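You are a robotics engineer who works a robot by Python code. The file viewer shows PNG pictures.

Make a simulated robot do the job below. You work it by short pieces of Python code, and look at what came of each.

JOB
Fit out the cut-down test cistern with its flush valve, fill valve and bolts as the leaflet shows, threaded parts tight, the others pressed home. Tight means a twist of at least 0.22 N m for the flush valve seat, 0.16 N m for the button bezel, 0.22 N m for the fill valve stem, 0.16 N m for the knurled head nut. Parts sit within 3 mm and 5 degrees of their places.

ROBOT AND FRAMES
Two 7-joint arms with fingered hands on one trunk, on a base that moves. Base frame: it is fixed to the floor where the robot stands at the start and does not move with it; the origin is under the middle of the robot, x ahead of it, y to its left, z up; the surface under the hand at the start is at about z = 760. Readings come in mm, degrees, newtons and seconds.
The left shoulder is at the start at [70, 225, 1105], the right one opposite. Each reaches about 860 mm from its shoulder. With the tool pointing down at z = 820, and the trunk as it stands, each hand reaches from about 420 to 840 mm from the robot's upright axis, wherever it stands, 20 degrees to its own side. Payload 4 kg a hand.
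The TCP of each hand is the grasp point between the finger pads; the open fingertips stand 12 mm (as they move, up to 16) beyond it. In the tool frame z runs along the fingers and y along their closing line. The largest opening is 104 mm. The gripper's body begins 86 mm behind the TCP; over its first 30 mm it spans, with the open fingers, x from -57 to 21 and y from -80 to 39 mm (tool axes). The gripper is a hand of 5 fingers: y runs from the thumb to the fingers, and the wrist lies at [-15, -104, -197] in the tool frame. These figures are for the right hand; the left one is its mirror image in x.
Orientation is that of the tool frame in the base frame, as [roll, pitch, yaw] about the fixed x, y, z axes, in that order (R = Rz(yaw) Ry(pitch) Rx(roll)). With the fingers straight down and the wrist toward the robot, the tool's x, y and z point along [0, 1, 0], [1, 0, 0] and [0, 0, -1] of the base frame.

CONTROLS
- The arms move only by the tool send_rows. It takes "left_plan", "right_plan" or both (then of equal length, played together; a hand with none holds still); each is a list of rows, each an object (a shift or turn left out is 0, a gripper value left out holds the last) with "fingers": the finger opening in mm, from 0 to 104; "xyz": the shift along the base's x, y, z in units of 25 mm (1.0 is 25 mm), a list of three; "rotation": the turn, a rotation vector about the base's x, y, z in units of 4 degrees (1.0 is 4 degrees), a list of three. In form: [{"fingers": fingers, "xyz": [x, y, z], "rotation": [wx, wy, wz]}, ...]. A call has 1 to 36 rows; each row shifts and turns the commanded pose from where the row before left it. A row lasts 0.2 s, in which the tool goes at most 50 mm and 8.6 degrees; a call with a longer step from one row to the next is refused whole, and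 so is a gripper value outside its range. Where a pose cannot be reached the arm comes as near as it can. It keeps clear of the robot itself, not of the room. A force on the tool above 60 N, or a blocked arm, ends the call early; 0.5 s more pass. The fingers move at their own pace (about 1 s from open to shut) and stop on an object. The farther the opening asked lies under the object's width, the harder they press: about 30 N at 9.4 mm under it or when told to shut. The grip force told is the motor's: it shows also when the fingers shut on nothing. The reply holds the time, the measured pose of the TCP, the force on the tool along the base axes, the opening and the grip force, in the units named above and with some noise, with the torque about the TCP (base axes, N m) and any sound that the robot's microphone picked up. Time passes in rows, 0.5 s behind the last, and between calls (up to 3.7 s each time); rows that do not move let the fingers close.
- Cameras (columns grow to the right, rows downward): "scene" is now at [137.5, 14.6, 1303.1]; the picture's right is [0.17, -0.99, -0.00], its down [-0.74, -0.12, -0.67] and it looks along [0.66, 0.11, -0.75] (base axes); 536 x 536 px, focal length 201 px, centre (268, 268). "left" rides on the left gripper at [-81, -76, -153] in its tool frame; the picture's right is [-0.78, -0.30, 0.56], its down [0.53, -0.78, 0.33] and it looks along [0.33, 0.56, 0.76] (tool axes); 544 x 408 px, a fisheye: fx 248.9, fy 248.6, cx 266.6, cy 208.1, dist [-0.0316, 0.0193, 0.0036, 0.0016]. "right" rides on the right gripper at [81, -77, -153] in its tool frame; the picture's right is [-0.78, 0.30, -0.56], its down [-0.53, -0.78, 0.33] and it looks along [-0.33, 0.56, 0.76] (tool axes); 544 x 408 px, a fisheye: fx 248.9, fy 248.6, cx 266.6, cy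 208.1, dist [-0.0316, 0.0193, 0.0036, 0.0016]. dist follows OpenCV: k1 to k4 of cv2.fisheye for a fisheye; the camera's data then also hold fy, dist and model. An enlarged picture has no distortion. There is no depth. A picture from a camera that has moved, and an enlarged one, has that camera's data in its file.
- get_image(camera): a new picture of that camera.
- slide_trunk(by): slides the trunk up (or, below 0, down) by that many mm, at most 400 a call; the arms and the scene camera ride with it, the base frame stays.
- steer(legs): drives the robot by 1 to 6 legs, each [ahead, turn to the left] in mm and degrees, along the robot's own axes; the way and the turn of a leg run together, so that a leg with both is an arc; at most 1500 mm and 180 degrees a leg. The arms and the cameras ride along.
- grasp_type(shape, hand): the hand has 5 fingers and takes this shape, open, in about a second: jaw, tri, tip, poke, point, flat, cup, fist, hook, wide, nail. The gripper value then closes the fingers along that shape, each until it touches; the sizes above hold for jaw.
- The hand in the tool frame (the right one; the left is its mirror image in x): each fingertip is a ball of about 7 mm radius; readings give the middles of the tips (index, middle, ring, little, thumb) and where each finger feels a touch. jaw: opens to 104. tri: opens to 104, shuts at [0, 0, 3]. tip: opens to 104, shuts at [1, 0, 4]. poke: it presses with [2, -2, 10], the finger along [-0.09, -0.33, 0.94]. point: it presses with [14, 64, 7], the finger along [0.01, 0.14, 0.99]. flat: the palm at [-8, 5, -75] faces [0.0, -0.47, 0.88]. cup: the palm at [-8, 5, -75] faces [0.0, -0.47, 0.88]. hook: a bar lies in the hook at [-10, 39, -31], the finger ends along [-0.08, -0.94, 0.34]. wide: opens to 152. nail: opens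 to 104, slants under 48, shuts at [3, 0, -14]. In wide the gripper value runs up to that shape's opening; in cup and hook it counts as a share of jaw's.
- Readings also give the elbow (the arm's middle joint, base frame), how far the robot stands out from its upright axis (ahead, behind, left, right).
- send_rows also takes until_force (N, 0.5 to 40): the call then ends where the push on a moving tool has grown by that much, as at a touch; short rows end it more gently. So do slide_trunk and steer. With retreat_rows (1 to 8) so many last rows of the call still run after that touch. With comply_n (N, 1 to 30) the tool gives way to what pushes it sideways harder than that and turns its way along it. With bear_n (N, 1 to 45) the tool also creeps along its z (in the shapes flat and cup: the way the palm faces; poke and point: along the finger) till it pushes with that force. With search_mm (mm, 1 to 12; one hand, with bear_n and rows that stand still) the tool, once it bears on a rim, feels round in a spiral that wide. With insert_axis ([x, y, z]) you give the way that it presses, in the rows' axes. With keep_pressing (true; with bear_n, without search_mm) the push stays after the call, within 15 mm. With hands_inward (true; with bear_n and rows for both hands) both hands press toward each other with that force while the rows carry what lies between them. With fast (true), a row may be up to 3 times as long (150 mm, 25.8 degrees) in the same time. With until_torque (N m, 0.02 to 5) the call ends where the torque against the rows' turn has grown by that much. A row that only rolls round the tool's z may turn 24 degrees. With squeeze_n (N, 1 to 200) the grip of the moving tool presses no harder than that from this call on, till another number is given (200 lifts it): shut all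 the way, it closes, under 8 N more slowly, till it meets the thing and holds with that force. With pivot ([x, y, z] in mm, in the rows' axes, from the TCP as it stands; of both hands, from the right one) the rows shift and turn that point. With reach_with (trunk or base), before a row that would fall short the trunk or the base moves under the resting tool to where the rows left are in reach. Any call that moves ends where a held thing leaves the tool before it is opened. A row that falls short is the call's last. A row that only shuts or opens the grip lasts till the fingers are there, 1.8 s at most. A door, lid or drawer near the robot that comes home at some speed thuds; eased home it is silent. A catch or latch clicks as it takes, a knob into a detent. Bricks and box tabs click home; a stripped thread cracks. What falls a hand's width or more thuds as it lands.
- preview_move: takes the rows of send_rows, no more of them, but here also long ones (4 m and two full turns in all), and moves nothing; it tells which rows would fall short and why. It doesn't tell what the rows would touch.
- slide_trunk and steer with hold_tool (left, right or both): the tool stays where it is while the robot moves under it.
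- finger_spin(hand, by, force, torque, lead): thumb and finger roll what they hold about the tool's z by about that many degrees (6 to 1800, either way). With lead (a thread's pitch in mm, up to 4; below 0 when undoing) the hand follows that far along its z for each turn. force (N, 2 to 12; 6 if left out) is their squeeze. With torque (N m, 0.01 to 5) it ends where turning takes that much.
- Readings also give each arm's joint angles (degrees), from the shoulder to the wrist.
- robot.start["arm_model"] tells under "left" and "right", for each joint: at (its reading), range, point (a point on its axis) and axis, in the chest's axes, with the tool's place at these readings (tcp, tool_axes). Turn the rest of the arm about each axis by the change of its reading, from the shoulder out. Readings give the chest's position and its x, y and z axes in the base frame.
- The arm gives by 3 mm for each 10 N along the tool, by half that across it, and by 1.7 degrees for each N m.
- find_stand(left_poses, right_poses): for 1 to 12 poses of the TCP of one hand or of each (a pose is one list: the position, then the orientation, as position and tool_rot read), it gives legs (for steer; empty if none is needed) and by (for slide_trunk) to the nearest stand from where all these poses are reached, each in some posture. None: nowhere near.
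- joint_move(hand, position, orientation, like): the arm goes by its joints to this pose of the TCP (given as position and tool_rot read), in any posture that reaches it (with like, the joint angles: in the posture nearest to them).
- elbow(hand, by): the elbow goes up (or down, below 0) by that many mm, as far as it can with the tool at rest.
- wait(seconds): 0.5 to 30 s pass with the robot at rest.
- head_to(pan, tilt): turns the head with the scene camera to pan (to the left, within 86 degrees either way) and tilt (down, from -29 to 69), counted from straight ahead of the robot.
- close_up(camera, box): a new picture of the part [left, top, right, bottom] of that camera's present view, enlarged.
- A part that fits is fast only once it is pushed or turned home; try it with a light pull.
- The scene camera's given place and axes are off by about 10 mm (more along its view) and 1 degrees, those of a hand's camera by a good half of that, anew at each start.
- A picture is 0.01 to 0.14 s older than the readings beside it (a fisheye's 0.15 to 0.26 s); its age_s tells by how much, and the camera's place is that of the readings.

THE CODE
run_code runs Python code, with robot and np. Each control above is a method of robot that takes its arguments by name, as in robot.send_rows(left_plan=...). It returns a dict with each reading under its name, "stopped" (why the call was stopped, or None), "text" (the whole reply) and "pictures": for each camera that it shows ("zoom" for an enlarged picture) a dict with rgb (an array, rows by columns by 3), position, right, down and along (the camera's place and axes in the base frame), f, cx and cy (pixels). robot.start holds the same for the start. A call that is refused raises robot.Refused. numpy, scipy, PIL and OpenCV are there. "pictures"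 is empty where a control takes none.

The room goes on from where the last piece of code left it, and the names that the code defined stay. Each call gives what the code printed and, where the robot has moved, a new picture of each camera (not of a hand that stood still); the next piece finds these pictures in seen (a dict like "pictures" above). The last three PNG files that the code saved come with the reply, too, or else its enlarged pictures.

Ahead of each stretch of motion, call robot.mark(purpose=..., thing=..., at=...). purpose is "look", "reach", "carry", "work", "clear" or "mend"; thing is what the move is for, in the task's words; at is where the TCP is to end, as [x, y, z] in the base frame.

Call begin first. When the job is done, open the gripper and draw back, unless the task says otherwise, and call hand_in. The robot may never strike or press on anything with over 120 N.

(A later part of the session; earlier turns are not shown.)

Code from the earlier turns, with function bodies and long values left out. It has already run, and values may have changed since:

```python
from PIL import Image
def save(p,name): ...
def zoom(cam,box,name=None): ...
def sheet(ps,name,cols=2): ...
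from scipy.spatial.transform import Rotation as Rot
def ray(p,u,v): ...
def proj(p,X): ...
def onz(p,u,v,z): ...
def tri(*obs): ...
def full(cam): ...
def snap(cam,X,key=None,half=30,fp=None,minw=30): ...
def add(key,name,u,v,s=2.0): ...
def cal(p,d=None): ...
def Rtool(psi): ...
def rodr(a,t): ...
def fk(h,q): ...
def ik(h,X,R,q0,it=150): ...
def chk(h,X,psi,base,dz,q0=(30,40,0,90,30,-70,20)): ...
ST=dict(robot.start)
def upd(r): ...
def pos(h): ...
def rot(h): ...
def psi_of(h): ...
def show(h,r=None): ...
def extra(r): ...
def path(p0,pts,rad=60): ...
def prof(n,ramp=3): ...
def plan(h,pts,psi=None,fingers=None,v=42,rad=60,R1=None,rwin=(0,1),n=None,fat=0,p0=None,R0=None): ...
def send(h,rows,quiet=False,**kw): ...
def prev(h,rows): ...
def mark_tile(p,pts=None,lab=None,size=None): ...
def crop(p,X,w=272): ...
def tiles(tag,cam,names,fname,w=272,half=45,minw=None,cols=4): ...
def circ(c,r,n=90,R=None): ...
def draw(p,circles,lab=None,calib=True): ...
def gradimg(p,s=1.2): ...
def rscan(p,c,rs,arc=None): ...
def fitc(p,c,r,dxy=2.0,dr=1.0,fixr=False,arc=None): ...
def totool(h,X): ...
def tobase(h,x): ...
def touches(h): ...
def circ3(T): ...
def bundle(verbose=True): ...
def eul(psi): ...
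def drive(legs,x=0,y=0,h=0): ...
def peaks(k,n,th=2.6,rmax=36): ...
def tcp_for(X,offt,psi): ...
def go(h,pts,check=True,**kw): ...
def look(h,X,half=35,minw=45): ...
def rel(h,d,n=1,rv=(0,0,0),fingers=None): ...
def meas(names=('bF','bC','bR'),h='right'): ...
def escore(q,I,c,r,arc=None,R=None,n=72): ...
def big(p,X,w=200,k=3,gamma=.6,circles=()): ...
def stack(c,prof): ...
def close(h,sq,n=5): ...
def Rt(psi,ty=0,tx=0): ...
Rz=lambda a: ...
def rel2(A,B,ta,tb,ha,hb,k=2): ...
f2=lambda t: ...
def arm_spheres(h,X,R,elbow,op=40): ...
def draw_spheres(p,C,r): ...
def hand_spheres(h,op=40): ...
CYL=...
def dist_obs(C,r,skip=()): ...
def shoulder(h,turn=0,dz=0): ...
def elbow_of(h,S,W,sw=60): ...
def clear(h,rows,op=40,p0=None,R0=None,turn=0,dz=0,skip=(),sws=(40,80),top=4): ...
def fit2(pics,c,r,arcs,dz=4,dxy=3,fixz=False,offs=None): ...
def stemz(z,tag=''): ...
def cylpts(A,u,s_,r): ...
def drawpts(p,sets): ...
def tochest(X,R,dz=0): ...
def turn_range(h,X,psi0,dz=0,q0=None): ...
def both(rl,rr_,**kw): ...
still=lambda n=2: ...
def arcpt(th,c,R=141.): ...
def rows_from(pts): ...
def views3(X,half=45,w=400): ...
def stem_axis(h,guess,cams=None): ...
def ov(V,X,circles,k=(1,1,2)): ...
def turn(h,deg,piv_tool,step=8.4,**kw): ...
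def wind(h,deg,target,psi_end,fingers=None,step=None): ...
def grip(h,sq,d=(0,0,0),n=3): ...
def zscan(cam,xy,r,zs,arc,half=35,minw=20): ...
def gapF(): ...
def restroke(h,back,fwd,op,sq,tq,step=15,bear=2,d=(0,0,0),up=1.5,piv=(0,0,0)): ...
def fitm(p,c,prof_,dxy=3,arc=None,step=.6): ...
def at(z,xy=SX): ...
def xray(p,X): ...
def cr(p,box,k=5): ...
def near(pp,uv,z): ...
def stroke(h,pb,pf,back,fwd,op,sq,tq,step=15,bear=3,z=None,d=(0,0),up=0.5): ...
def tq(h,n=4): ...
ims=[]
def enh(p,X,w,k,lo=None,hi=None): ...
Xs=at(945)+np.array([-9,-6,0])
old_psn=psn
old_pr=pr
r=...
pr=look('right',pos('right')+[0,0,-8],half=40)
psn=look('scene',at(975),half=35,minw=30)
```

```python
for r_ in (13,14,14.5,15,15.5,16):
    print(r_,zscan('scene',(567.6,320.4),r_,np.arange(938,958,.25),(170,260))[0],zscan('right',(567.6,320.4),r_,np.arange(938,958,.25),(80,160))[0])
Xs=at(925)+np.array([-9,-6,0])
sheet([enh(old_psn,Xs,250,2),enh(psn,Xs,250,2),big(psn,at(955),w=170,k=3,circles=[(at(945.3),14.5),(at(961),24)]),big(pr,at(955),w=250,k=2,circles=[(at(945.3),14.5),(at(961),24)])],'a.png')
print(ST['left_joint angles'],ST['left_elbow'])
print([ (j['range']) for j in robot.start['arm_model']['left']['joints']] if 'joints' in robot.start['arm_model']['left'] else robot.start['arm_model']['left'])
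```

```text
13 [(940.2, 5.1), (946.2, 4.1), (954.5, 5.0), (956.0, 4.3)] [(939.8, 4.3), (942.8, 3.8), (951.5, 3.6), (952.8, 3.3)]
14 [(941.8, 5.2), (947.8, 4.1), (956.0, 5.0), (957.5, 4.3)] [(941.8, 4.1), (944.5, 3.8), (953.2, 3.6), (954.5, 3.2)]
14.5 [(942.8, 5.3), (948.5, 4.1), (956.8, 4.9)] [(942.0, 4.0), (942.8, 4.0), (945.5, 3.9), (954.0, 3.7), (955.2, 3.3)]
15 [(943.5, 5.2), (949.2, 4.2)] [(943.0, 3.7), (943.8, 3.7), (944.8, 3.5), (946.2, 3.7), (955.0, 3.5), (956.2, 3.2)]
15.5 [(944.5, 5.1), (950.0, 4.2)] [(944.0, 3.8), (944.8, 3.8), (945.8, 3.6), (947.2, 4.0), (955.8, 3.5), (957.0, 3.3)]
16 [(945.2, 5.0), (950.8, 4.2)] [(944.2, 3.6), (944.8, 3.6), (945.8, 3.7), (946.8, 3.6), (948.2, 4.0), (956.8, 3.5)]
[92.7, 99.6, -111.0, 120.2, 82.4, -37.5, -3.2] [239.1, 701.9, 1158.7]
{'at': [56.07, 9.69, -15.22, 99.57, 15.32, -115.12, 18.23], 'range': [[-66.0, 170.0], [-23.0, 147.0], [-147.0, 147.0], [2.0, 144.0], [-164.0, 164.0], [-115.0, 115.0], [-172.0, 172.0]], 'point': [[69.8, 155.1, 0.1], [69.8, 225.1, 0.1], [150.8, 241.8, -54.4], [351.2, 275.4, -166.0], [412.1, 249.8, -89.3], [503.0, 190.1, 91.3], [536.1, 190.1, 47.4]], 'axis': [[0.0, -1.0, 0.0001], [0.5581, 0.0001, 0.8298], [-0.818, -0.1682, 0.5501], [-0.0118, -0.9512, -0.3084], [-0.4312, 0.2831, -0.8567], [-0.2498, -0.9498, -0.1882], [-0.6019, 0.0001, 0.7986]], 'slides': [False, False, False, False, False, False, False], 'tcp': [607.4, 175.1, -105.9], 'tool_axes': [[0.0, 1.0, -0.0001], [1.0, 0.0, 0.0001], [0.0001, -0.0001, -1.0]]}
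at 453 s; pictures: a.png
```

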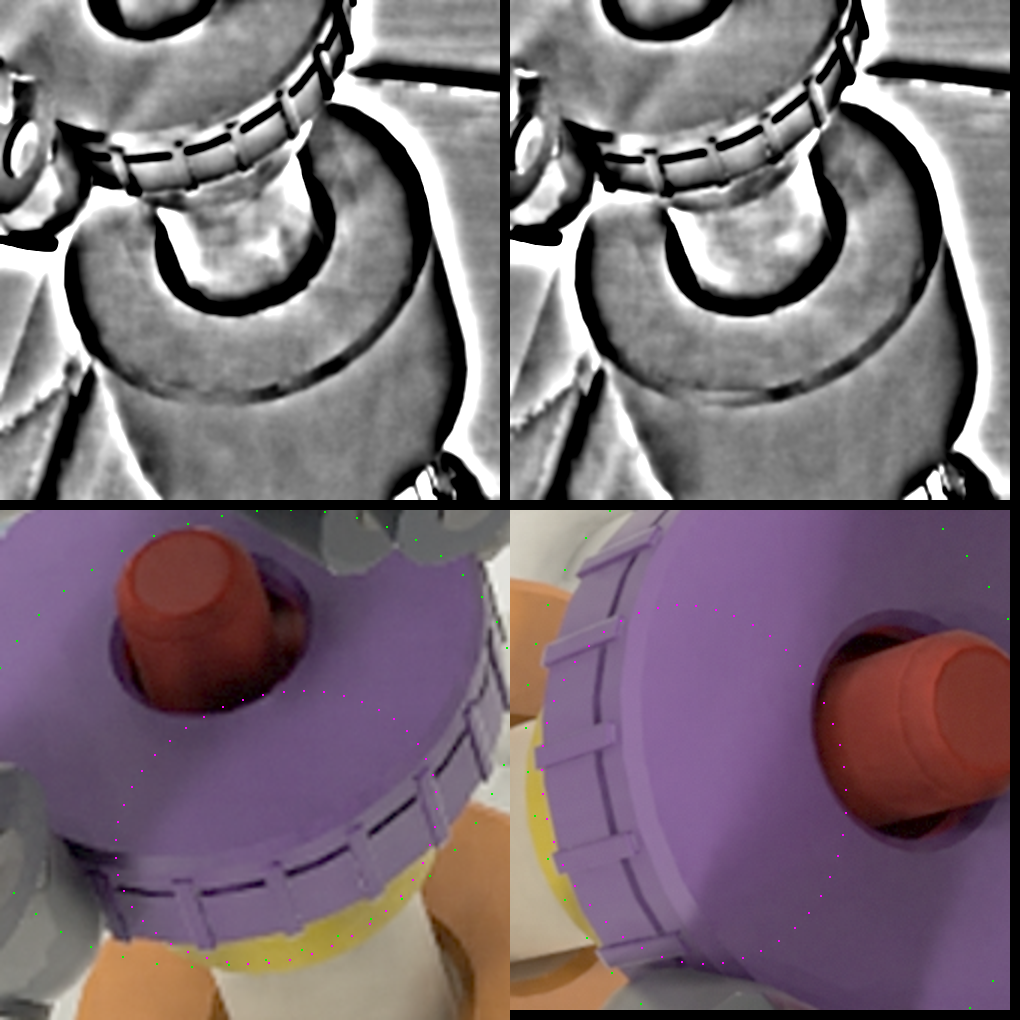

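```python
def Rside(az,el=0):
    z=np.array([np.cos(np.radians(el))*np.cos(np.radians(az)),np.cos(np.radians(el))*np.sin(np.radians(az)),np.sin(np.radians(el))])
    y=np.cross(z,[0,0,-1.]);y/=np.linalg.norm(y);x=np.cross(y,z)
    return np.stack([x,y,z],1)
A=np.array(ST['chest axes']);cp=np.array(ST['chest position'])
for az in (-30,-50,-70,-90,-110,-130):
    R1=Rside(az);X1=at(951.5,(567.6,320.4))-3*R1[:,2]
    Xc,Rc=tochest(X1,R1);q,e,pts=ik('left',Xc,Rc,ST['left_joint angles'])
    Rrel=Rot.from_matrix(R1@rot('left').T).as_rotvec(degrees=True)
    rows_=plan('left',[X1-90*R1[:,2]+[0,0,5],X1-40*R1[:,2]],R1=R1,rwin=(0,.8))
    t=robot.preview_move(left_plan=rows_)['text']
    print(az,'err',round(e,1),q.round(),'elbow',(cp+A.T@pts[3]).round(),'wrist',(cp+A.T@pts[5]).round(),'rot',round(np.linalg.norm(Rrel)),len(rows_),t[:160].replace('\n',' '))
```

```text
-30 err 1.2 [-39.  28. -26. 142. -82. -46. 172.] elbow [ 98. 522. 927.] wrist [342. 330. 937.] rot 117 23 left hand would fall short: row 16, 19 (row 16: joint 4 at its end (1 is at the shoulder); short by 8.0 mm and 4.0 degrees; the last pose is in reach with the t
-50 err 0.0 [ -5.  72. -61. 142. 103.  63.  20.] elbow [ 274.  683. 1049.] wrist [359. 407. 937.] rot 107 21 left hand would fall short: row 13, 14, 15, 16, 17, 18, 19, 20 (row 13: joint 2, 3 at its end (1 is at the shoulder); short by 5.0 mm and 3.0 degrees; another p
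-70 err 209.2 [ 133.  146. -147.  140.  119.  -13.    1.] elbow [ 88. 570. 973.] wrist [ 395.  538. 1010.] rot 98 19 left hand would fall short: row 13, 14, 15, 16, 17, 18 (row 13: joint 3, 5 at its end (1 is at the shoulder); short by 10.0 mm and 6.0 degrees; another posture 
-90 err 198.4 [ 143.  136. -147.  129.  132.  -34.   -1.] elbow [147. 611. 972.] wrist [ 453.  585. 1022.] rot 92 18 left hand would fall short: row 12, 13, 14, 16 (row 12: joint 3, 5 at its end (1 is at the shoulder); short by 14.0 mm and 8.0 degrees; another posture of the a
-110 err 0.0 [-11.  25.  15. 112. 114. -76.  16.] elbow [235. 521. 873.] wrist [538. 544. 937.] rot 90 18 every row is in reach left fingertips at the last pose, as now bent (base frame): [[617.0, 344.0, 961.0], [617.0, 344.0, 944.0], [595.0, 416.0, 928.0], [596.0, 
-130 err 0.0 [  3.  35.   0.  99. 125. -87.  10.] elbow [309. 561. 896.] wrist [616. 541. 937.] rot 91 18 every row is in reach left fingertips at the last pose, as now bent (base frame): [[622.0, 325.0, 961.0], [622.0, 325.0, 944.0], [626.0, 400.0, 928.0], [629.0, 
at 453 s; pictures: scene
```

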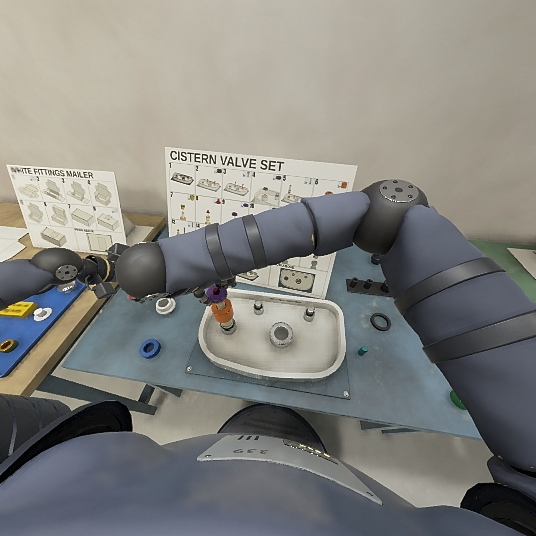

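```python
R1=Rside(-115);NK=at(951.,(567.6,320.4));XL=NK-3*R1[:,2]
rl=plan('left',[XL-110*R1[:,2]+[0,0,3],XL-32*R1[:,2]],R1=R1,rwin=(0,.72),fingers=54)+still(2)
n=14;back=80-psi_of('right') if psi_of('right')<180 else 80-(psi_of('right')-360)
d=np.array([566.3,325.2,972.5])-pos('right');print(back,d,len(rl))
rr_=rel('right',[0,0,0.5],1,fingers=56)+[{'fingers':56}]+rel('right',d-[0,0,.5],n,rv=(0,0,back))
print(robot.preview_move(left_plan=rl,right_plan=rr_+still(len(rl)-len(rr_)))['text'][:500])
clear('left',rl,op=54,skip=('head','pin'),sws=(0,40,80))
X=pos('left').copy()
for r_ in rl: X=X+np.array(r_['xyz'])*25;print(X.round(),end=' ')
```

```text
95.90034906549596 [-6.5  3.   2.9] 22
every row is in reach
left fingertips at the last pose, as now bent (base frame): [[615.0, 332.0, 960.0], [615.0, 332.0, 943.0], [599.0, 405.0, 927.0], [601.0, 411.0, 916.0], [545.0, 365.0, 952.0]]
right fingertips at the last pose, as now bent (base frame): [[559.0, 347.0, 970.0], [577.0, 346.0, 970.0], [588.0, 316.0, 1039.0], [600.0, 314.0, 1045.0], [558.0, 295.0, 971.0]]
clearance (mm,row,sphere): [('stem', (29, 21, 22)), ('float', (29, 19, 26)), ('white', (60, 0, 26)), ('stemlow', (70, 19, 17))] reach 356..474
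[609. 545. 876.] [610. 539. 880.] [610. 529. 886.] [611. 519. 893.] [611. 508. 899.] [612. 497. 906.] [612. 487. 913.] [613. 476. 920.] [613. 465. 927.] [613. 454. 933.] [612. 443. 938.] [610. 431. 942.] [608. 419. 946.] [605. 407. 949.] [601. 395. 951.] [596. 383. 952.] [591. 372. 952.] [587. 361. 951.] [584. 355. 951.] [582. 352. 951.] [582. 352. 951.] [582. 352. 951.]
at 453 s; pictures: scene
```

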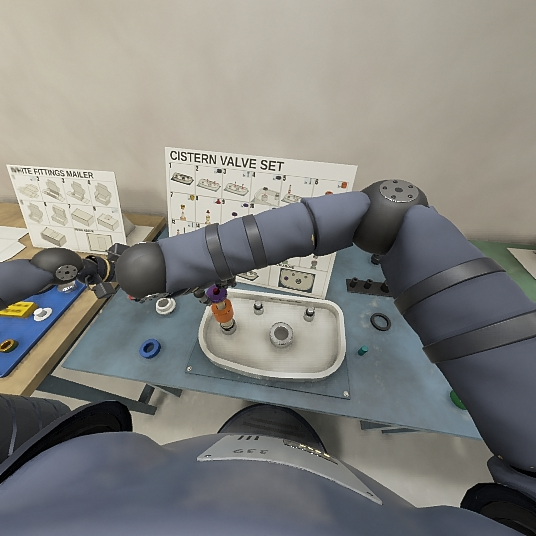

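```python
robot.mark(purpose='reach',thing='fill valve head (hold it against turning)',at=[float(x) for x in XL])
r=upd(robot.grasp_type(shape='tip',hand='left'))
rl=plan('left',[XL-110*R1[:,2]+[0,0,3],XL-32*R1[:,2]],R1=R1,rwin=(0,.72),fingers=54)+still(2)
d=np.array([566.6,325.2,972.5])-pos('right')
rr_=rel('right',[0,0,0.5],1,fingers=56)+[{'fingers':56}]+rel('right',d-[0,0,.5],12,rv=(0,0,88))
r=both(rl,rr_)
print(ST['left_joint angles'],ST['left_elbow'],[k for k in r.keys() if 'tip' in k])
pl=look('left',NK,half=55); psn=look('scene',NK+[0,10,0],half=55,minw=30)
sheet([draw(pl,[(at(945),15.5),(at(960),19),(at(975.5),23.3),(at(912),26.5)]),psn],'a.png')
```

```text
left t 459.7 pos [580.6 352.6 951.6] rot [179.6, 89.6, 64.6] F [-0.4, -0.6, 0.2] T [0.02, 0.0, -0.01] open 53.5 grip 0.0 | stop: None
right t 459.7 pos [566.  325.5 973.3] rot [-180.0, 0.2, 162.4] F [-1.0, -0.1, -0.1] T [0.0, 0.01, -0.02] open 56.1 grip 0.0 | stop: None
   > left_mean force: [0.22, -0.2, 0.32]
   > right_mean force: [-0.07, 0.07, -0.2]
   > left joints allow a turn about the tool's z of: [100.0, -170.0]
   > right joints allow a turn about the tool's z of: [90.0, -110.0]
[-6.4, 58.1, -10.2, 103.4, 148.9, -60.6, -8.7] [275.5, 653.0, 987.9] ['left_fingertips', 'right_fingertips']
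at 460 s; pictures: scene, right, left, a.png
```

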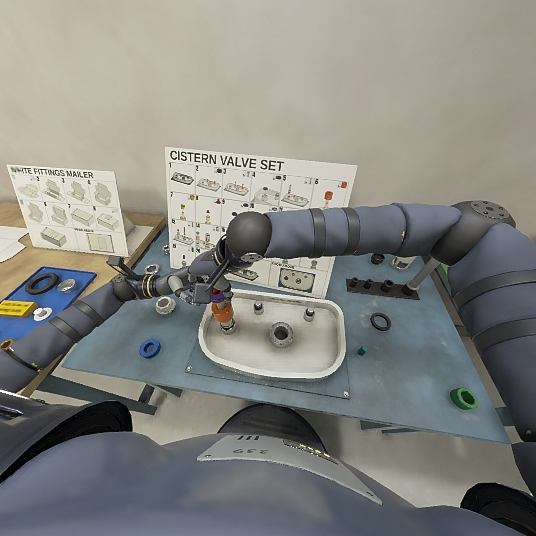

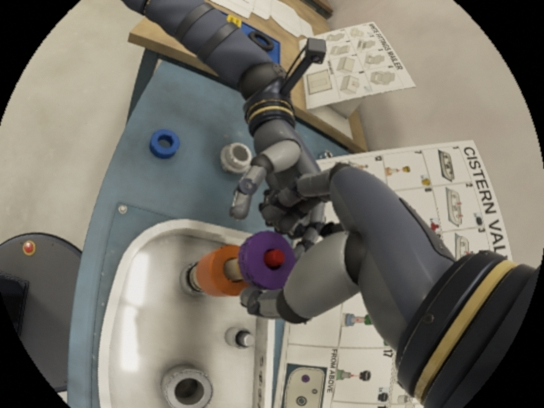

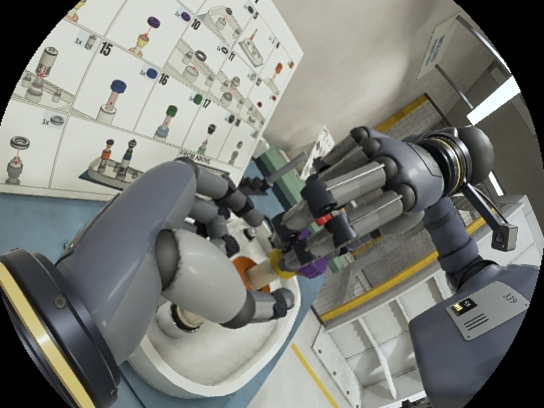

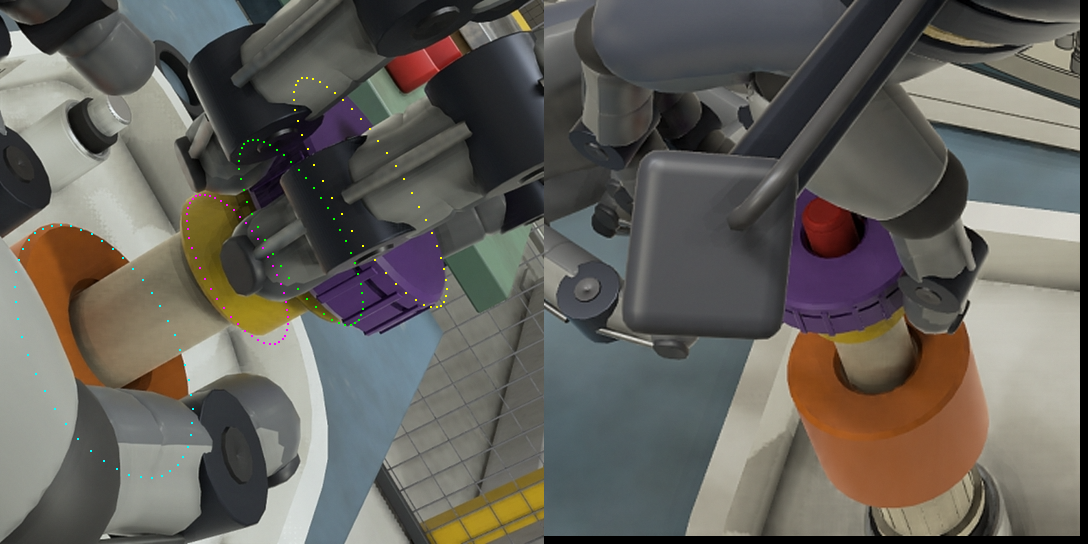

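```python
print(ST['left_fingertips']);print([tobase('left',t).round(1) for t in ST['left_fingertips']])
print([tobase('right',t).round(1) for t in ST['right_fingertips']])
for z in (942,943,944,945,946):
    c,r_,s=fitc(pl,at(z),15,dxy=2,dr=1,arc=(-10,200));print(z,c.round(1),round(r_,1),round(s,1))
sheet([big(pl,at(950),w=250,k=4,gamma=.7,circles=[(at(944),14.5),(at(960),19),(at(964),24)])],'a.png',1)
```

```text
[[-0.9, 33.9, 4.8], [9.5, -4.6, -48.1], [25.3, -6.5, -55.4], [36.2, -8.6, -61.9], [0.1, -34.9, 3.0]]
[array([609.3, 333.9, 952.5]), array([596.8, 398.2, 942.4]), array([598.2, 405.7, 926.7]), array([599.1, 412.6, 915.8]), array([547.7, 364.6, 951.5])]
[array([568.1, 361.5, 968.9]), array([585.3, 355.9, 968.8]), array([ 587.3,  311.4, 1029.2]), array([ 597.5,  307.7, 1035.9]), array([554.6, 290.3, 969.7])]
942 [568.5 318.  942. ] 14.4 5.1
943 [568.5 320.3 943. ] 14.2 5.1
944 [568.6 322.5 944. ] 14.0 5.1
945 [568.6 323.6 945. ] 14.1 5.1
946 [568.5 319.9 946. ] 14.7 3.6
at 460 s; pictures: a.png
```

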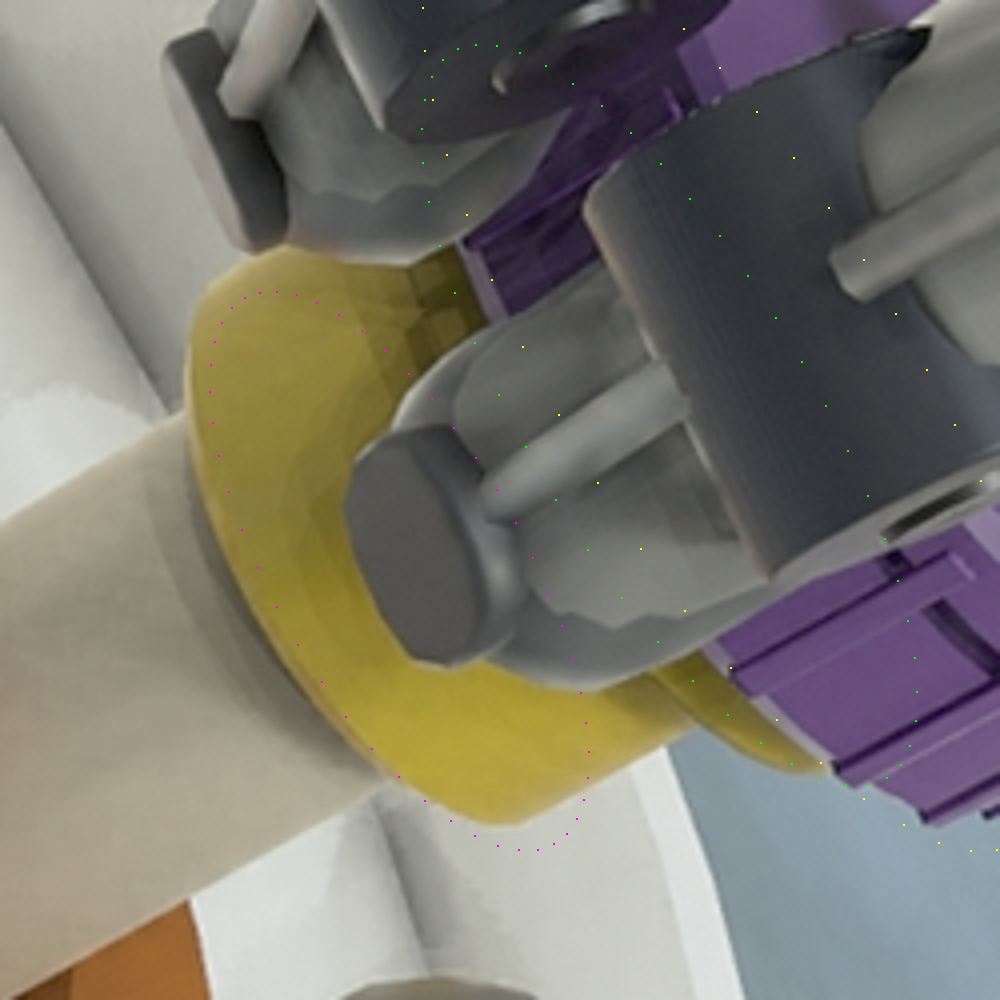

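```python
XL=np.array([570.0,324.2,950.8]);d=XL-pos('left');print(d)
u=prof(5);rl=[{'xyz':[float(x) for x in d*(u[i+1]-u[i])/25]} for i in range(5)]
rl=still(1)+rl
rr_=rel('right',[0,0,-0.5],1,fingers=0)+[{'fingers':0}]*5
r=upd(robot.send_rows(left_plan=rl,right_plan=rr_,squeeze_n=22,until_force=6));show('left');show('right');extra(r)
if not r['stopped']:
    grip('left',22,n=3);show('left');show('right')
pl=look('left',NK,half=45); psn=look('right',NK+[0,0,10],half=55)
sheet([pl,psn],'a.png')
```

```text
[-10.6 -28.4  -0.8]
left t 462.8 pos [571.3 323.9 951.2] rot [179.6, 89.6, 64.6] F [0.1, 0.1, -0.1] T [-0.02, 0.01, 0.0] open 53.5 grip 0.1 | stop: None
right t 462.8 pos [566.3 325.1 973.1] rot [-180.0, 0.2, 162.4] F [-0.4, -0.5, 0.0] T [-0.04, 0.01, 0.08] open 36.4 grip 15.4 | stop: None
   > right_touch: [[7.4, 17.4, 4.3], [-7.8, 18.9, 4.7], -, -, [0.5, -26.1, 3.0]]
   > left joints allow a turn about the tool's z of: [110.0, -180.0]
   > right joints allow a turn about the tool's z of: [90.0, -110.0]
   grip 21.6 open 20.7 F [0.01, -0.08, 0.06] [[-0.7, 10.5, 5.2], [-0.1, -16.3, 2.1]]
left t 465.1 pos [571.3 323.7 951.1] rot [149.8, 89.7, 34.8] F [-0.6, -0.9, 0.4] T [-0.02, 0.0, 0.02] open 20.7 grip 21.6 | stop: None
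right t 465.1 pos [566.3 325.  973. ] rot [-180.0, 0.2, 162.4] F [-1.1, 1.0, 0.5] T [-0.04, 0.0, 0.03] open 36.7 grip 15.3 | stop: None
at 465 s; pictures: scene, right, left, a.png
```

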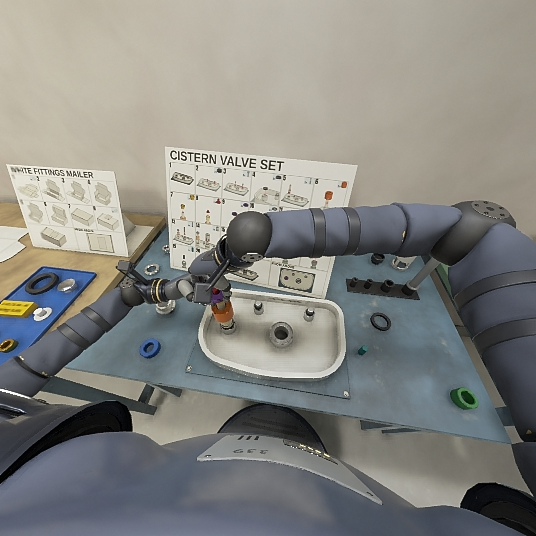

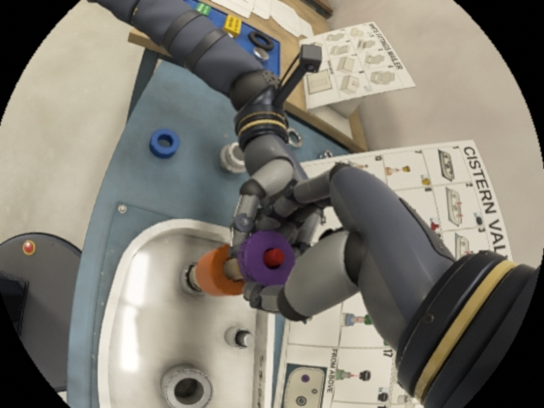

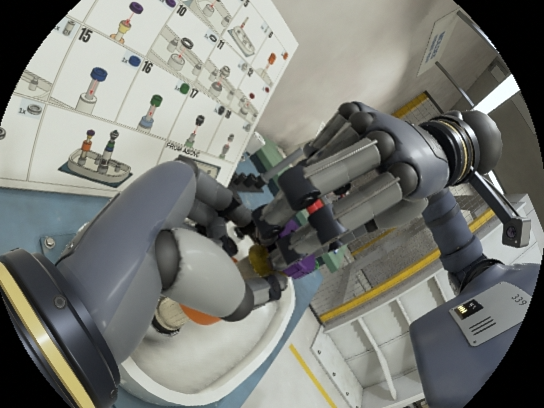

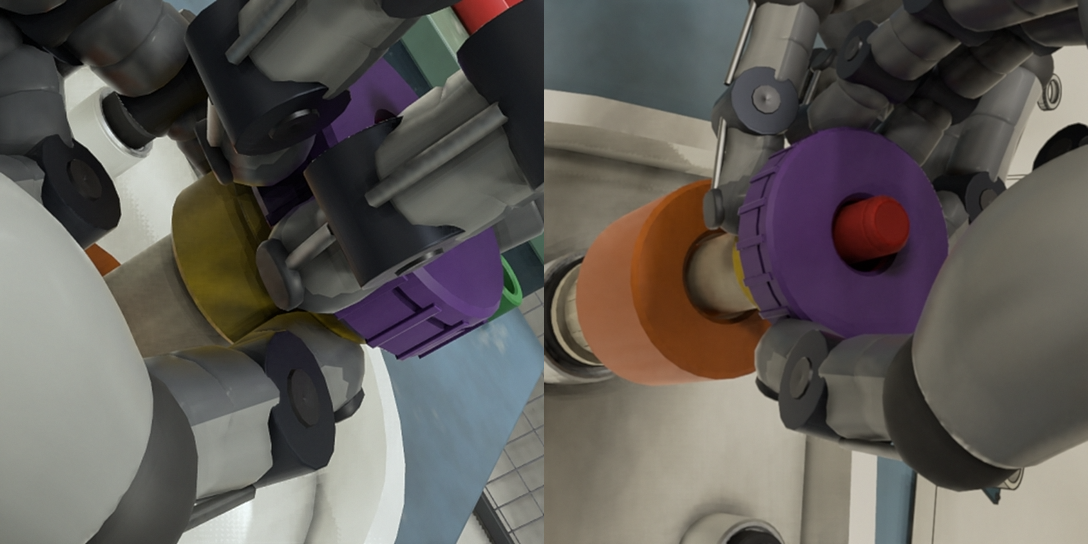

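```python
robot.mark(purpose='work',thing='knurled head nut',at=[566.3,325.,973.])
r=turn('right',36,[-2.4,-3.2,0],step=3,until_torque=0.21,squeeze_n=24);show('left')
for i in range(2):
    r=upd(robot.wait(seconds=0.5));print(ST['right_torque'],ST['right_contact_force'],ST['right_finger_force'],'| left',ST['left_torque'],ST['left_contact_force'],touches('left'),ST['left_opening'])
```

```text
right t 468.2 pos [568.5 324.  972.5] rot [179.9, -0.1, 145.2] F [0.6, -0.8, 0.1] T [0.01, -0.02, 0.18] open 33.2 grip 24.0 | stop: stopped in row 7 (right hand): the torque grew by the amount asked; the commanded pose is now the measured one
   > left_touch: [[-0.3, 12.1, 4.2], -, -, -, [0.7, -16.0, 1.7]]
   > right_touch: [[8.0, 17.2, 4.4], [-8.4, 19.7, 4.0], -, -, [-1.0, -26.1, 1.9]]
   > right joints allow a turn about the tool's z of: [70.0, -130.0]
   > stopped in row 7 (right hand): the torque grew by the amount asked; the commanded pose is now the measured one
   turned 17.2 dz -0.5 q [91.8, 1.9, -90.7, 110.1, 60.4, -67.1, 58.9]
left t 468.2 pos [570.9 324.  951.3] rot [169.3, 89.8, 53.8] F [0.3, -1.1, 1.2] T [0.0, 0.02, -0.11] open 19.9 grip 22.5 | stop: stopped in row 7 (right hand): the torque grew by the amount asked; the commanded pose is now the measured one
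[-0.01, 0.02, 0.19] [0.0, -0.6, 0.4] 24.5 | left [0.01, -0.02, -0.13] [0.1, 0.4, 1.0] [[-0.2, 11.6, 4.1], [0.1, -16.0, 2.2]] 19.9
[-0.02, 0.0, 0.25] [-0.2, -0.2, -0.6] 23.5 | left [0.01, 0.03, -0.13] [-0.1, 0.1, 0.8] [[-0.6, 12.1, 3.7], [0.2, -15.9, 1.9]] 19.9
at 469 s; pictures: scene, right
```

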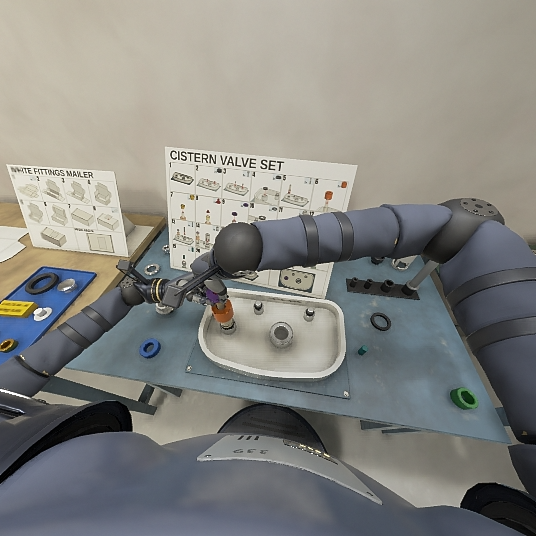

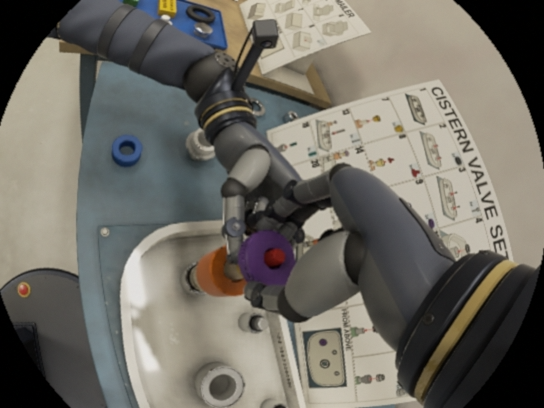

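```python
r=turn('right',3.5,[-2.4,-3.2,0],step=1.2)
for i in range(2):
    r=upd(robot.wait(seconds=0.5));print(ST['right_torque'],ST['right_contact_force'],ST['right_finger_force'],'| left',ST['left_torque'],ST['left_contact_force'],touches('left'),ST['left_opening']);extra(r)
```

```text
right t 470.2 pos [568.6 323.9 972.7] rot [179.8, -0.2, 141.7] F [0.8, 2.0, 0.4] T [0.03, 0.01, 0.25] open 33.6 grip 23.1 | stop: None
   > left_touch: [[0.2, 11.0, 3.8], -, -, -, [-0.6, -14.7, 3.4]]
   > right_touch: [[7.3, 16.8, 4.5], [-8.1, 20.4, 4.1], -, -, [-1.6, -26.2, 3.0]]
   > right joints allow a turn about the tool's z of: [70.0, -130.0]
   turned 3.6 dz 0.3 q [91.8, 1.2, -90.7, 110.5, 59.0, -69.4, 63.2]
[0.03, 0.01, 0.26] [-0.2, 2.0, 0.4] 23.5 | left [-0.01, 0.0, -0.13] [-0.7, -1.8, 0.3] [[-0.1, 12.1, 3.9], [-0.2, -14.6, 2.8]] 20.2
   > left_mean force: [-0.33, -0.66, 0.25]
   > left_touch: [[-0.1, 12.1, 3.9], -, -, -, [-0.2, -14.6, 2.8]]
   > right_mean force: [0.09, 1.38, 0.06]
   > right_touch: [[7.3, 16.8, 4.0], [-8.2, 19.8, 3.3], -, -, [-1.0, -26.3, 3.4]]
[0.02, 0.03, 0.25] [-0.7, 2.1, 0.0] 24.1 | left [0.0, -0.02, -0.17] [-0.9, -0.8, 0.4] [[-0.4, 12.2, 4.6], [0.5, -15.4, 3.7]] 20.2
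   > left_mean force: [-0.66, -0.52, 0.39]
   > left_touch: [[-0.4, 12.2, 4.6], -, -, -, [0.5, -15.4, 3.7]]
   > right_mean force: [-0.06, 2.32, -0.4]
   > right_touch: [[7.0, 17.4, 3.9], [-8.3, 19.8, 3.4], -, -, [0.2, -25.8, 3.4]]
at 471 s; pictures: scene, right
```

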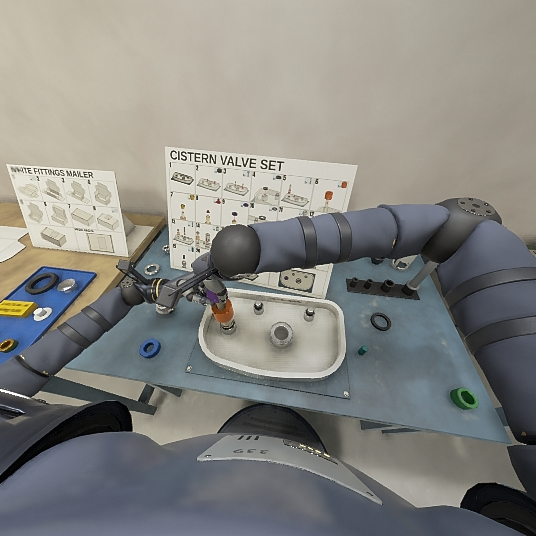

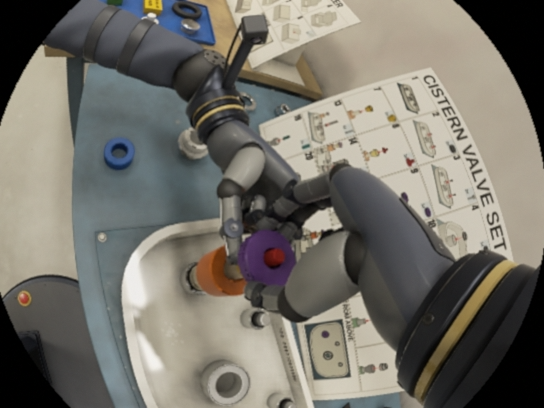

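```python
CYL['head']=(567.4,320.4,24.5,976)
for dz in (0,100):
    turn_range('left',np.array([562.6,159.7,835]),-40,dz,q0=(40,40,-40,120,40,-80,20))
    turn_range('right',np.array([562.6,159.7,835]),60,dz)
G=np.array([664.3,-150.4,771.]);W=np.array([608.8,546.2,803.6])
p=pos('right')
rr_=[{'fingers':58}]*2+plan('right',[p+[0,0,48],[590,220,1015],[655,-100,890],G+[1,1,32]],psi=40,fingers=72,fat=.3,rad=50)+still(2)
p=pos('left');zl=rot('left')[:,2]
rl=[{'fingers':56}]*2+plan('left',[p-75*zl,[612,490,925],W+[0,0,40]],psi=-15,rwin=(.2,.95),rad=50)+still(2)
print(len(rl),len(rr_))
n=max(len(rl),len(rr_))
print(robot.preview_move(left_plan=rl+still(n-len(rl)),right_plan=rr_+still(n-len(rr_)))['text'][:500])
clear('right',rr_,op=58);clear('left',rl,op=56,sws=(0,40,80),skip=('head','pin'))
X=pos('right').copy()
for r_ in rr_: X=X+np.array(r_.get('xyz',[0,0,0]))*25;print(X.round(),end=' ')
```

```text
left [562.6 159.7 835. ] dz 0 psi range [50, -270] q [ 49.  35. -80. 133.  26. -78.  52.]
right [562.6 159.7 835. ] dz 0 psi range [270, -50] q [ 49.  33. -76. 127.  41. -68.  27.]
left [562.6 159.7 835. ] dz 100 psi range [70, -270] q [ 20.  31. -64. 121.  12. -68.  33.]
right [562.6 159.7 835. ] dz 100 psi range [270, -70] q [ 27.  29. -67. 115.  30. -61.  11.]
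23 21
every row is in reach
left fingertips at the last pose, as now bent (base frame): [[625.0, 543.0, 839.0], [608.0, 556.0, 902.0], [611.0, 573.0, 908.0], [613.0, 585.0, 913.0], [590.0, 553.0, 841.0]]
right fingertips at the last pose, as now bent (base frame): [[675.0, -128.0, 800.0], [689.0, -141.0, 800.0], [677.0, -170.0, 870.0], [684.0, -180.0, 874.0], [641.0, -169.0, 801.0]]
clearance (mm,row,sphere): [('head', (1, 0, 22)), ('stem', (18, 1, 22)), ('pin', (18, 0, 22)), ('float', (50, 1, 22))] reach 302..402
clearance (mm,row,sphere): [('stem', (15, 2, 22)), ('float', (24, 1, 15)), ('white', (29, 22, 22)), ('stemlow', (47, 1, 17))] reach 338..447
[569. 324. 973.] [569. 324. 973.] [569. 323. 982.] [ 570.  316. 1003.] [ 577.  285. 1018.] [ 585.  245. 1015.] [ 593.  207. 1008.] [600. 169. 995.] [608. 132. 981.] [615.  95. 966.] [623.  58. 952.] [630.  22. 937.] [638. -15. 923.] [645. -52. 909.] [652. -87. 890.] [ 658. -115.  862.] [ 662. -134.  831.] [ 664. -145.  811.] [ 665. -149.  803.] [ 665. -149.  803.] [ 665. -149.  803.]
at 471 s; pictures: scene
```

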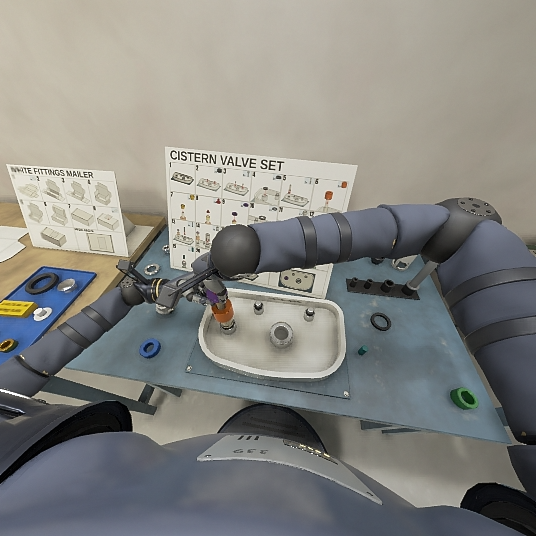

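```python
p=pos('right')
rr_=[{'fingers':58}]*2+plan('right',[p+[0,0,58],[590,220,1020],[655,-100,890],G+[1,1,32]],psi=40,fingers=72,fat=.3,rad=50,v=40)+still(2)
robot.mark(purpose='reach',thing='flush valve gasket',at=[664.3,-150.4,773.])
r=both(rl,rr_)
print(ST['left_joint angles'],ST['right_joint angles'])
pr=look('right',G,half=50);pl=look('left',W-[0,0,15],half=50)
c,r_,s=fitc(pr,G,30,dxy=3,dr=1);c2,r2,s2=fitc(pr,G,21,dxy=3,dr=1);print(c,r_,s,c2,r2,s2)
cw,rw,sw=fitc(pl,W,23,dxy=3,dr=1);cw2,rw2,sw2=fitc(pl,W,15.5,dxy=3,dr=1);print(cw,rw,sw,cw2,rw2,sw2)
sheet([draw(pr,[(c,r_),(c2,r2)]),draw(pl,[(cw,rw),(cw2,rw2)])],'a.png')
```

```text
left t 477.0 pos [609.9 547.5 844.2] rot [179.9, -0.1, 75.0] F [0.7, -0.2, -0.1] T [-0.02, 0.01, 0.0] open 57.5 grip 0.1 | stop: None
right t 477.0 pos [ 664.6 -147.9  803.3] rot [-179.7, 0.1, 129.4] F [0.2, 0.0, -0.1] T [-0.03, 0.01, -0.01] open 70.0 grip 0.1 | stop: None
   > left_mean force: [-0.06, -0.01, -0.35]
   > right_mean force: [0.37, -0.03, -0.27]
   > left joints allow a turn about the tool's z of: [190.0, -90.0]
   > right joints allow a turn about the tool's z of: [0.0, 0.0]
[-41.6, 70.4, 27.2, 121.6, 63.2, -47.7, 9.9] [73.0, 73.8, -101.1, 110.5, 74.8, -29.6, 0.1]
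[ 665.42 -150.17  771.  ] 29.88878984035366 4.724839622398709 [ 665.41 -150.21  771.  ] 21.0482769424678 4.676445313636718
[610.31 546.35 803.6 ] 23.570360847734296 7.66098190863931 [610.3  546.34 803.6 ] 16.023526466151424 8.056814211305563
at 477 s; pictures: scene, right, left, a.png
```

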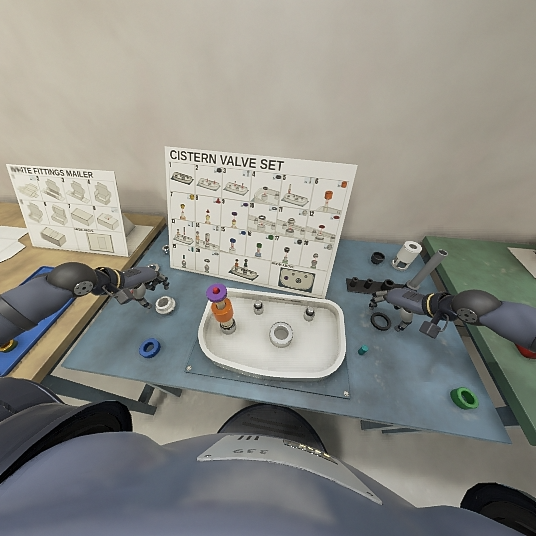

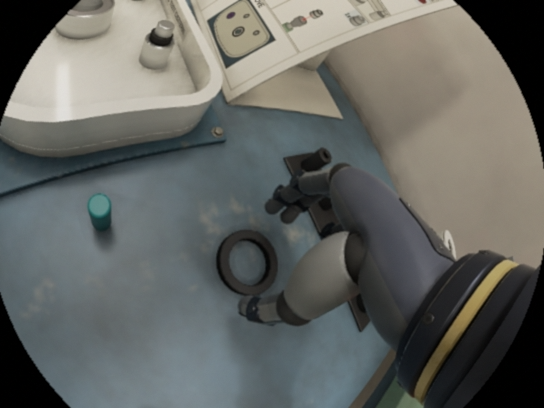

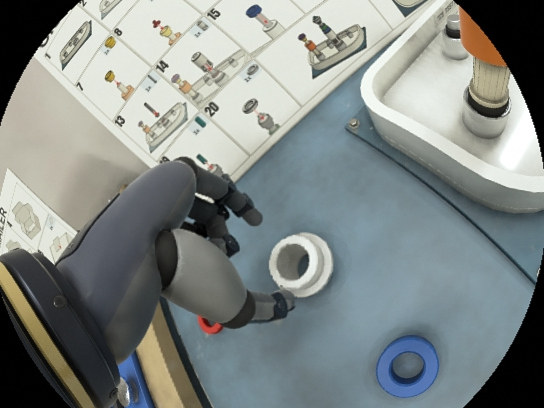

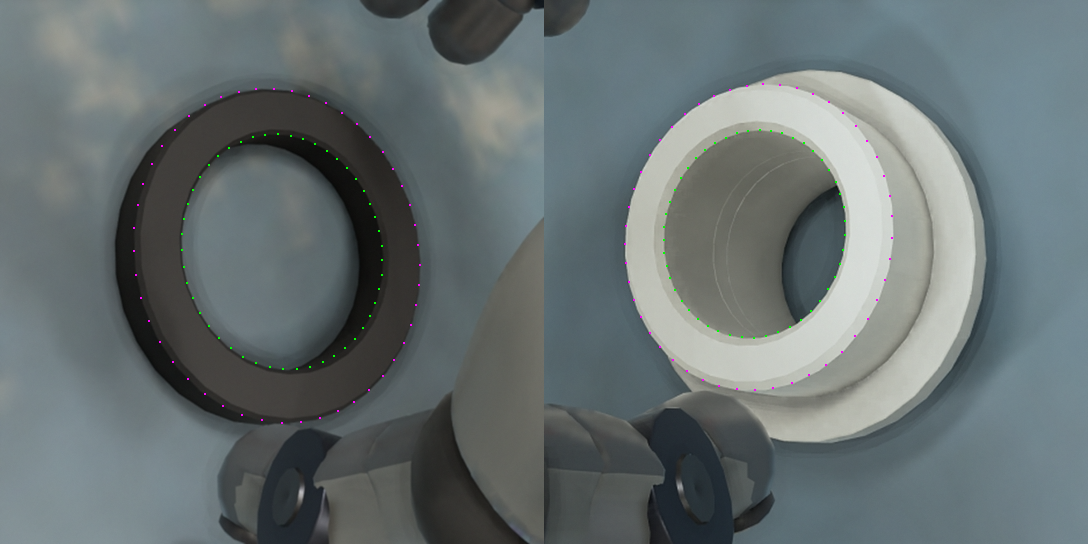

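```python
for rr0 in (23.6,29.5,30,30.5): print(rr0,zscan('left',cw[:2],rr0,np.arange(775,806,.25),(-120,20))[0])
print(zscan('right',c[:2],29.9,np.arange(757,775,.25),(120,240))[0])
r=upd(robot.grasp_type(shape='tri',hand='left'));print(ST['left_opening'])
G=np.array([665.4,-150.2,771]);W=np.array([610.2,546.3,803.6])
```

```text
23.6 [(790.0, 3.2), (803.5, 7.0)]
29.5 [(780.2, 3.0), (789.0, 3.1)]
30 [(783.0, 3.8), (784.8, 3.1), (787.2, 5.3)]
30.5 [(785.2, 3.5)]
[(762.8, 6.8), (771.0, 3.7), (774.0, 3.3)]
97.1
at 478 s; pictures: scene, left, 1130_zoom.png, 1132_zoom.png, 1134_zoom.png
```

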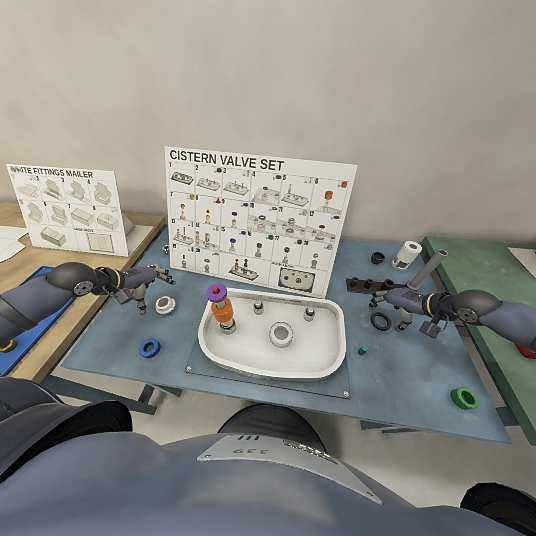

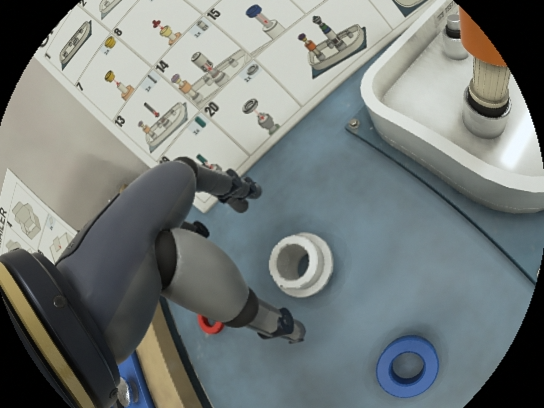

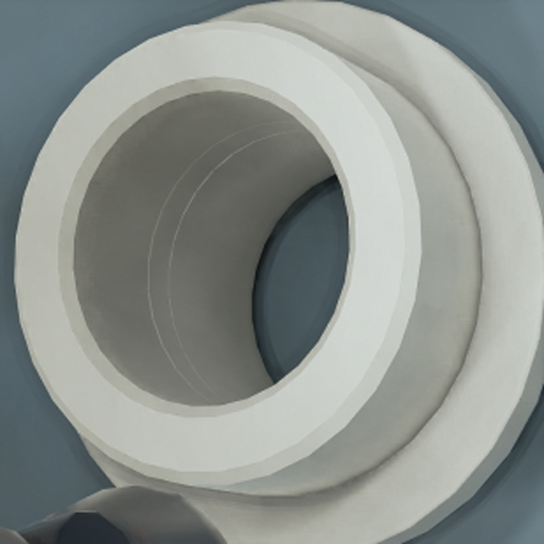

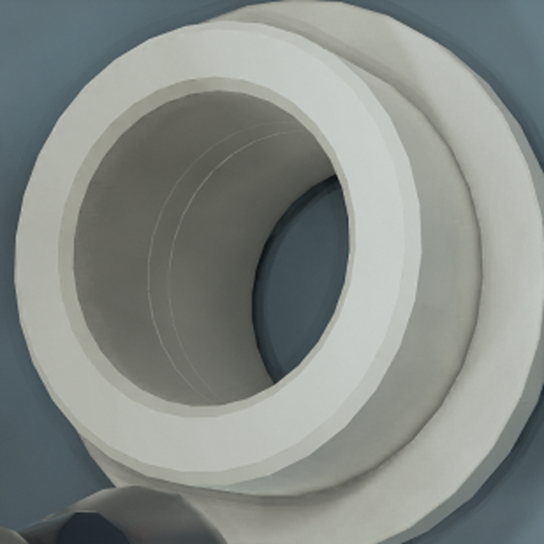

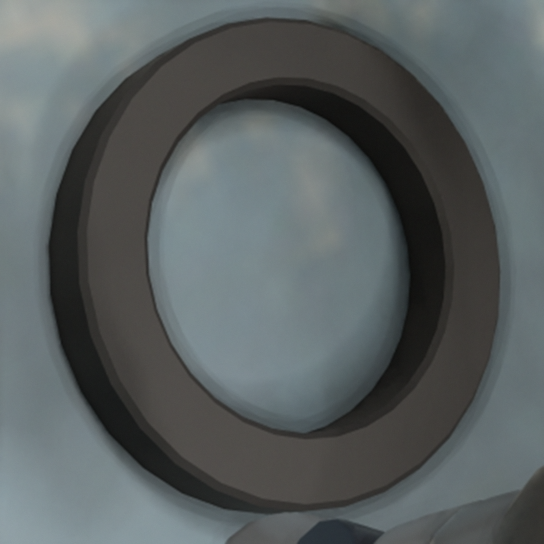

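```python
G=np.array([665.8,-150.4,771])
tr=tcp_for([G[0],G[1],773.2],[0,-1.2,0],40);tl=tcp_for([W[0],W[1],802.3],[0,-1.5,0],-15)
rr_=plan('right',[tr+[0,0,14],tr],psi=40,fingers=68,n=7,rad=8);rl=plan('left',[tl+[0,0,16],tl],psi=-15,fingers=56,n=7,rad=8)
r=both(rl,rr_,until_force=4)
r=upd(robot.send_rows(left_plan=[{'fingers':0}]*4,right_plan=[{'fingers':0}]*4,squeeze_n=12));show('left');show('right');extra(r)
pr=look('right',G,half=50);pl=look('left',W-[0,0,15],half=50)
sheet([pr,pl],'a.png')
```

```text
left t 480.6 pos [610.5 547.2 801.3] rot [-180.0, -0.1, 75.0] F [0.0, 0.0, 0.2] T [0.01, 0.01, -0.03] open 55.3 grip 0.0 | stop: None
right t 480.6 pos [ 667.3 -150.1  772.2] rot [180.0, 0.0, 130.0] F [-0.7, -0.6, 0.4] T [0.0, 0.02, 0.04] open 67.2 grip 0.0 | stop: None
   > left joints allow a turn about the tool's z of: [30.0, -90.0]
   > right joints allow a turn about the tool's z of: [0.0, 0.0]
left t 482.7 pos [610.5 547.1 801.2] rot [179.9, 0.0, 75.0] F [0.2, -0.2, 0.4] T [0.02, -0.01, -0.01] open 38.3 grip 12.0 | stop: None
right t 482.7 pos [ 667.6 -149.9  772.5] rot [179.9, -0.1, 130.1] F [-0.2, -1.1, 0.1] T [-0.03, -0.01, -0.01] open 52.3 grip 11.8 | stop: None
   > left_mean force: [-0.08, 0.1, 0.08]
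   > left_touch: [[-6.9, 21.2, 3.7], [7.6, 22.0, 3.5], -, -, [0.5, -22.9, 2.9]]
   > right_mean force: [0.07, 0.09, -0.12]
   > right_touch: [[7.6, 28.8, 4.3], [-7.7, 29.4, 4.4], -, -, [0.1, -28.9, 3.3]]
   > left joints allow a turn about the tool's z of: [30.0, -90.0]
   > right joints allow a turn about the tool's z of: [0.0, 0.0]
at 483 s; pictures: scene, right, left, a.png
```

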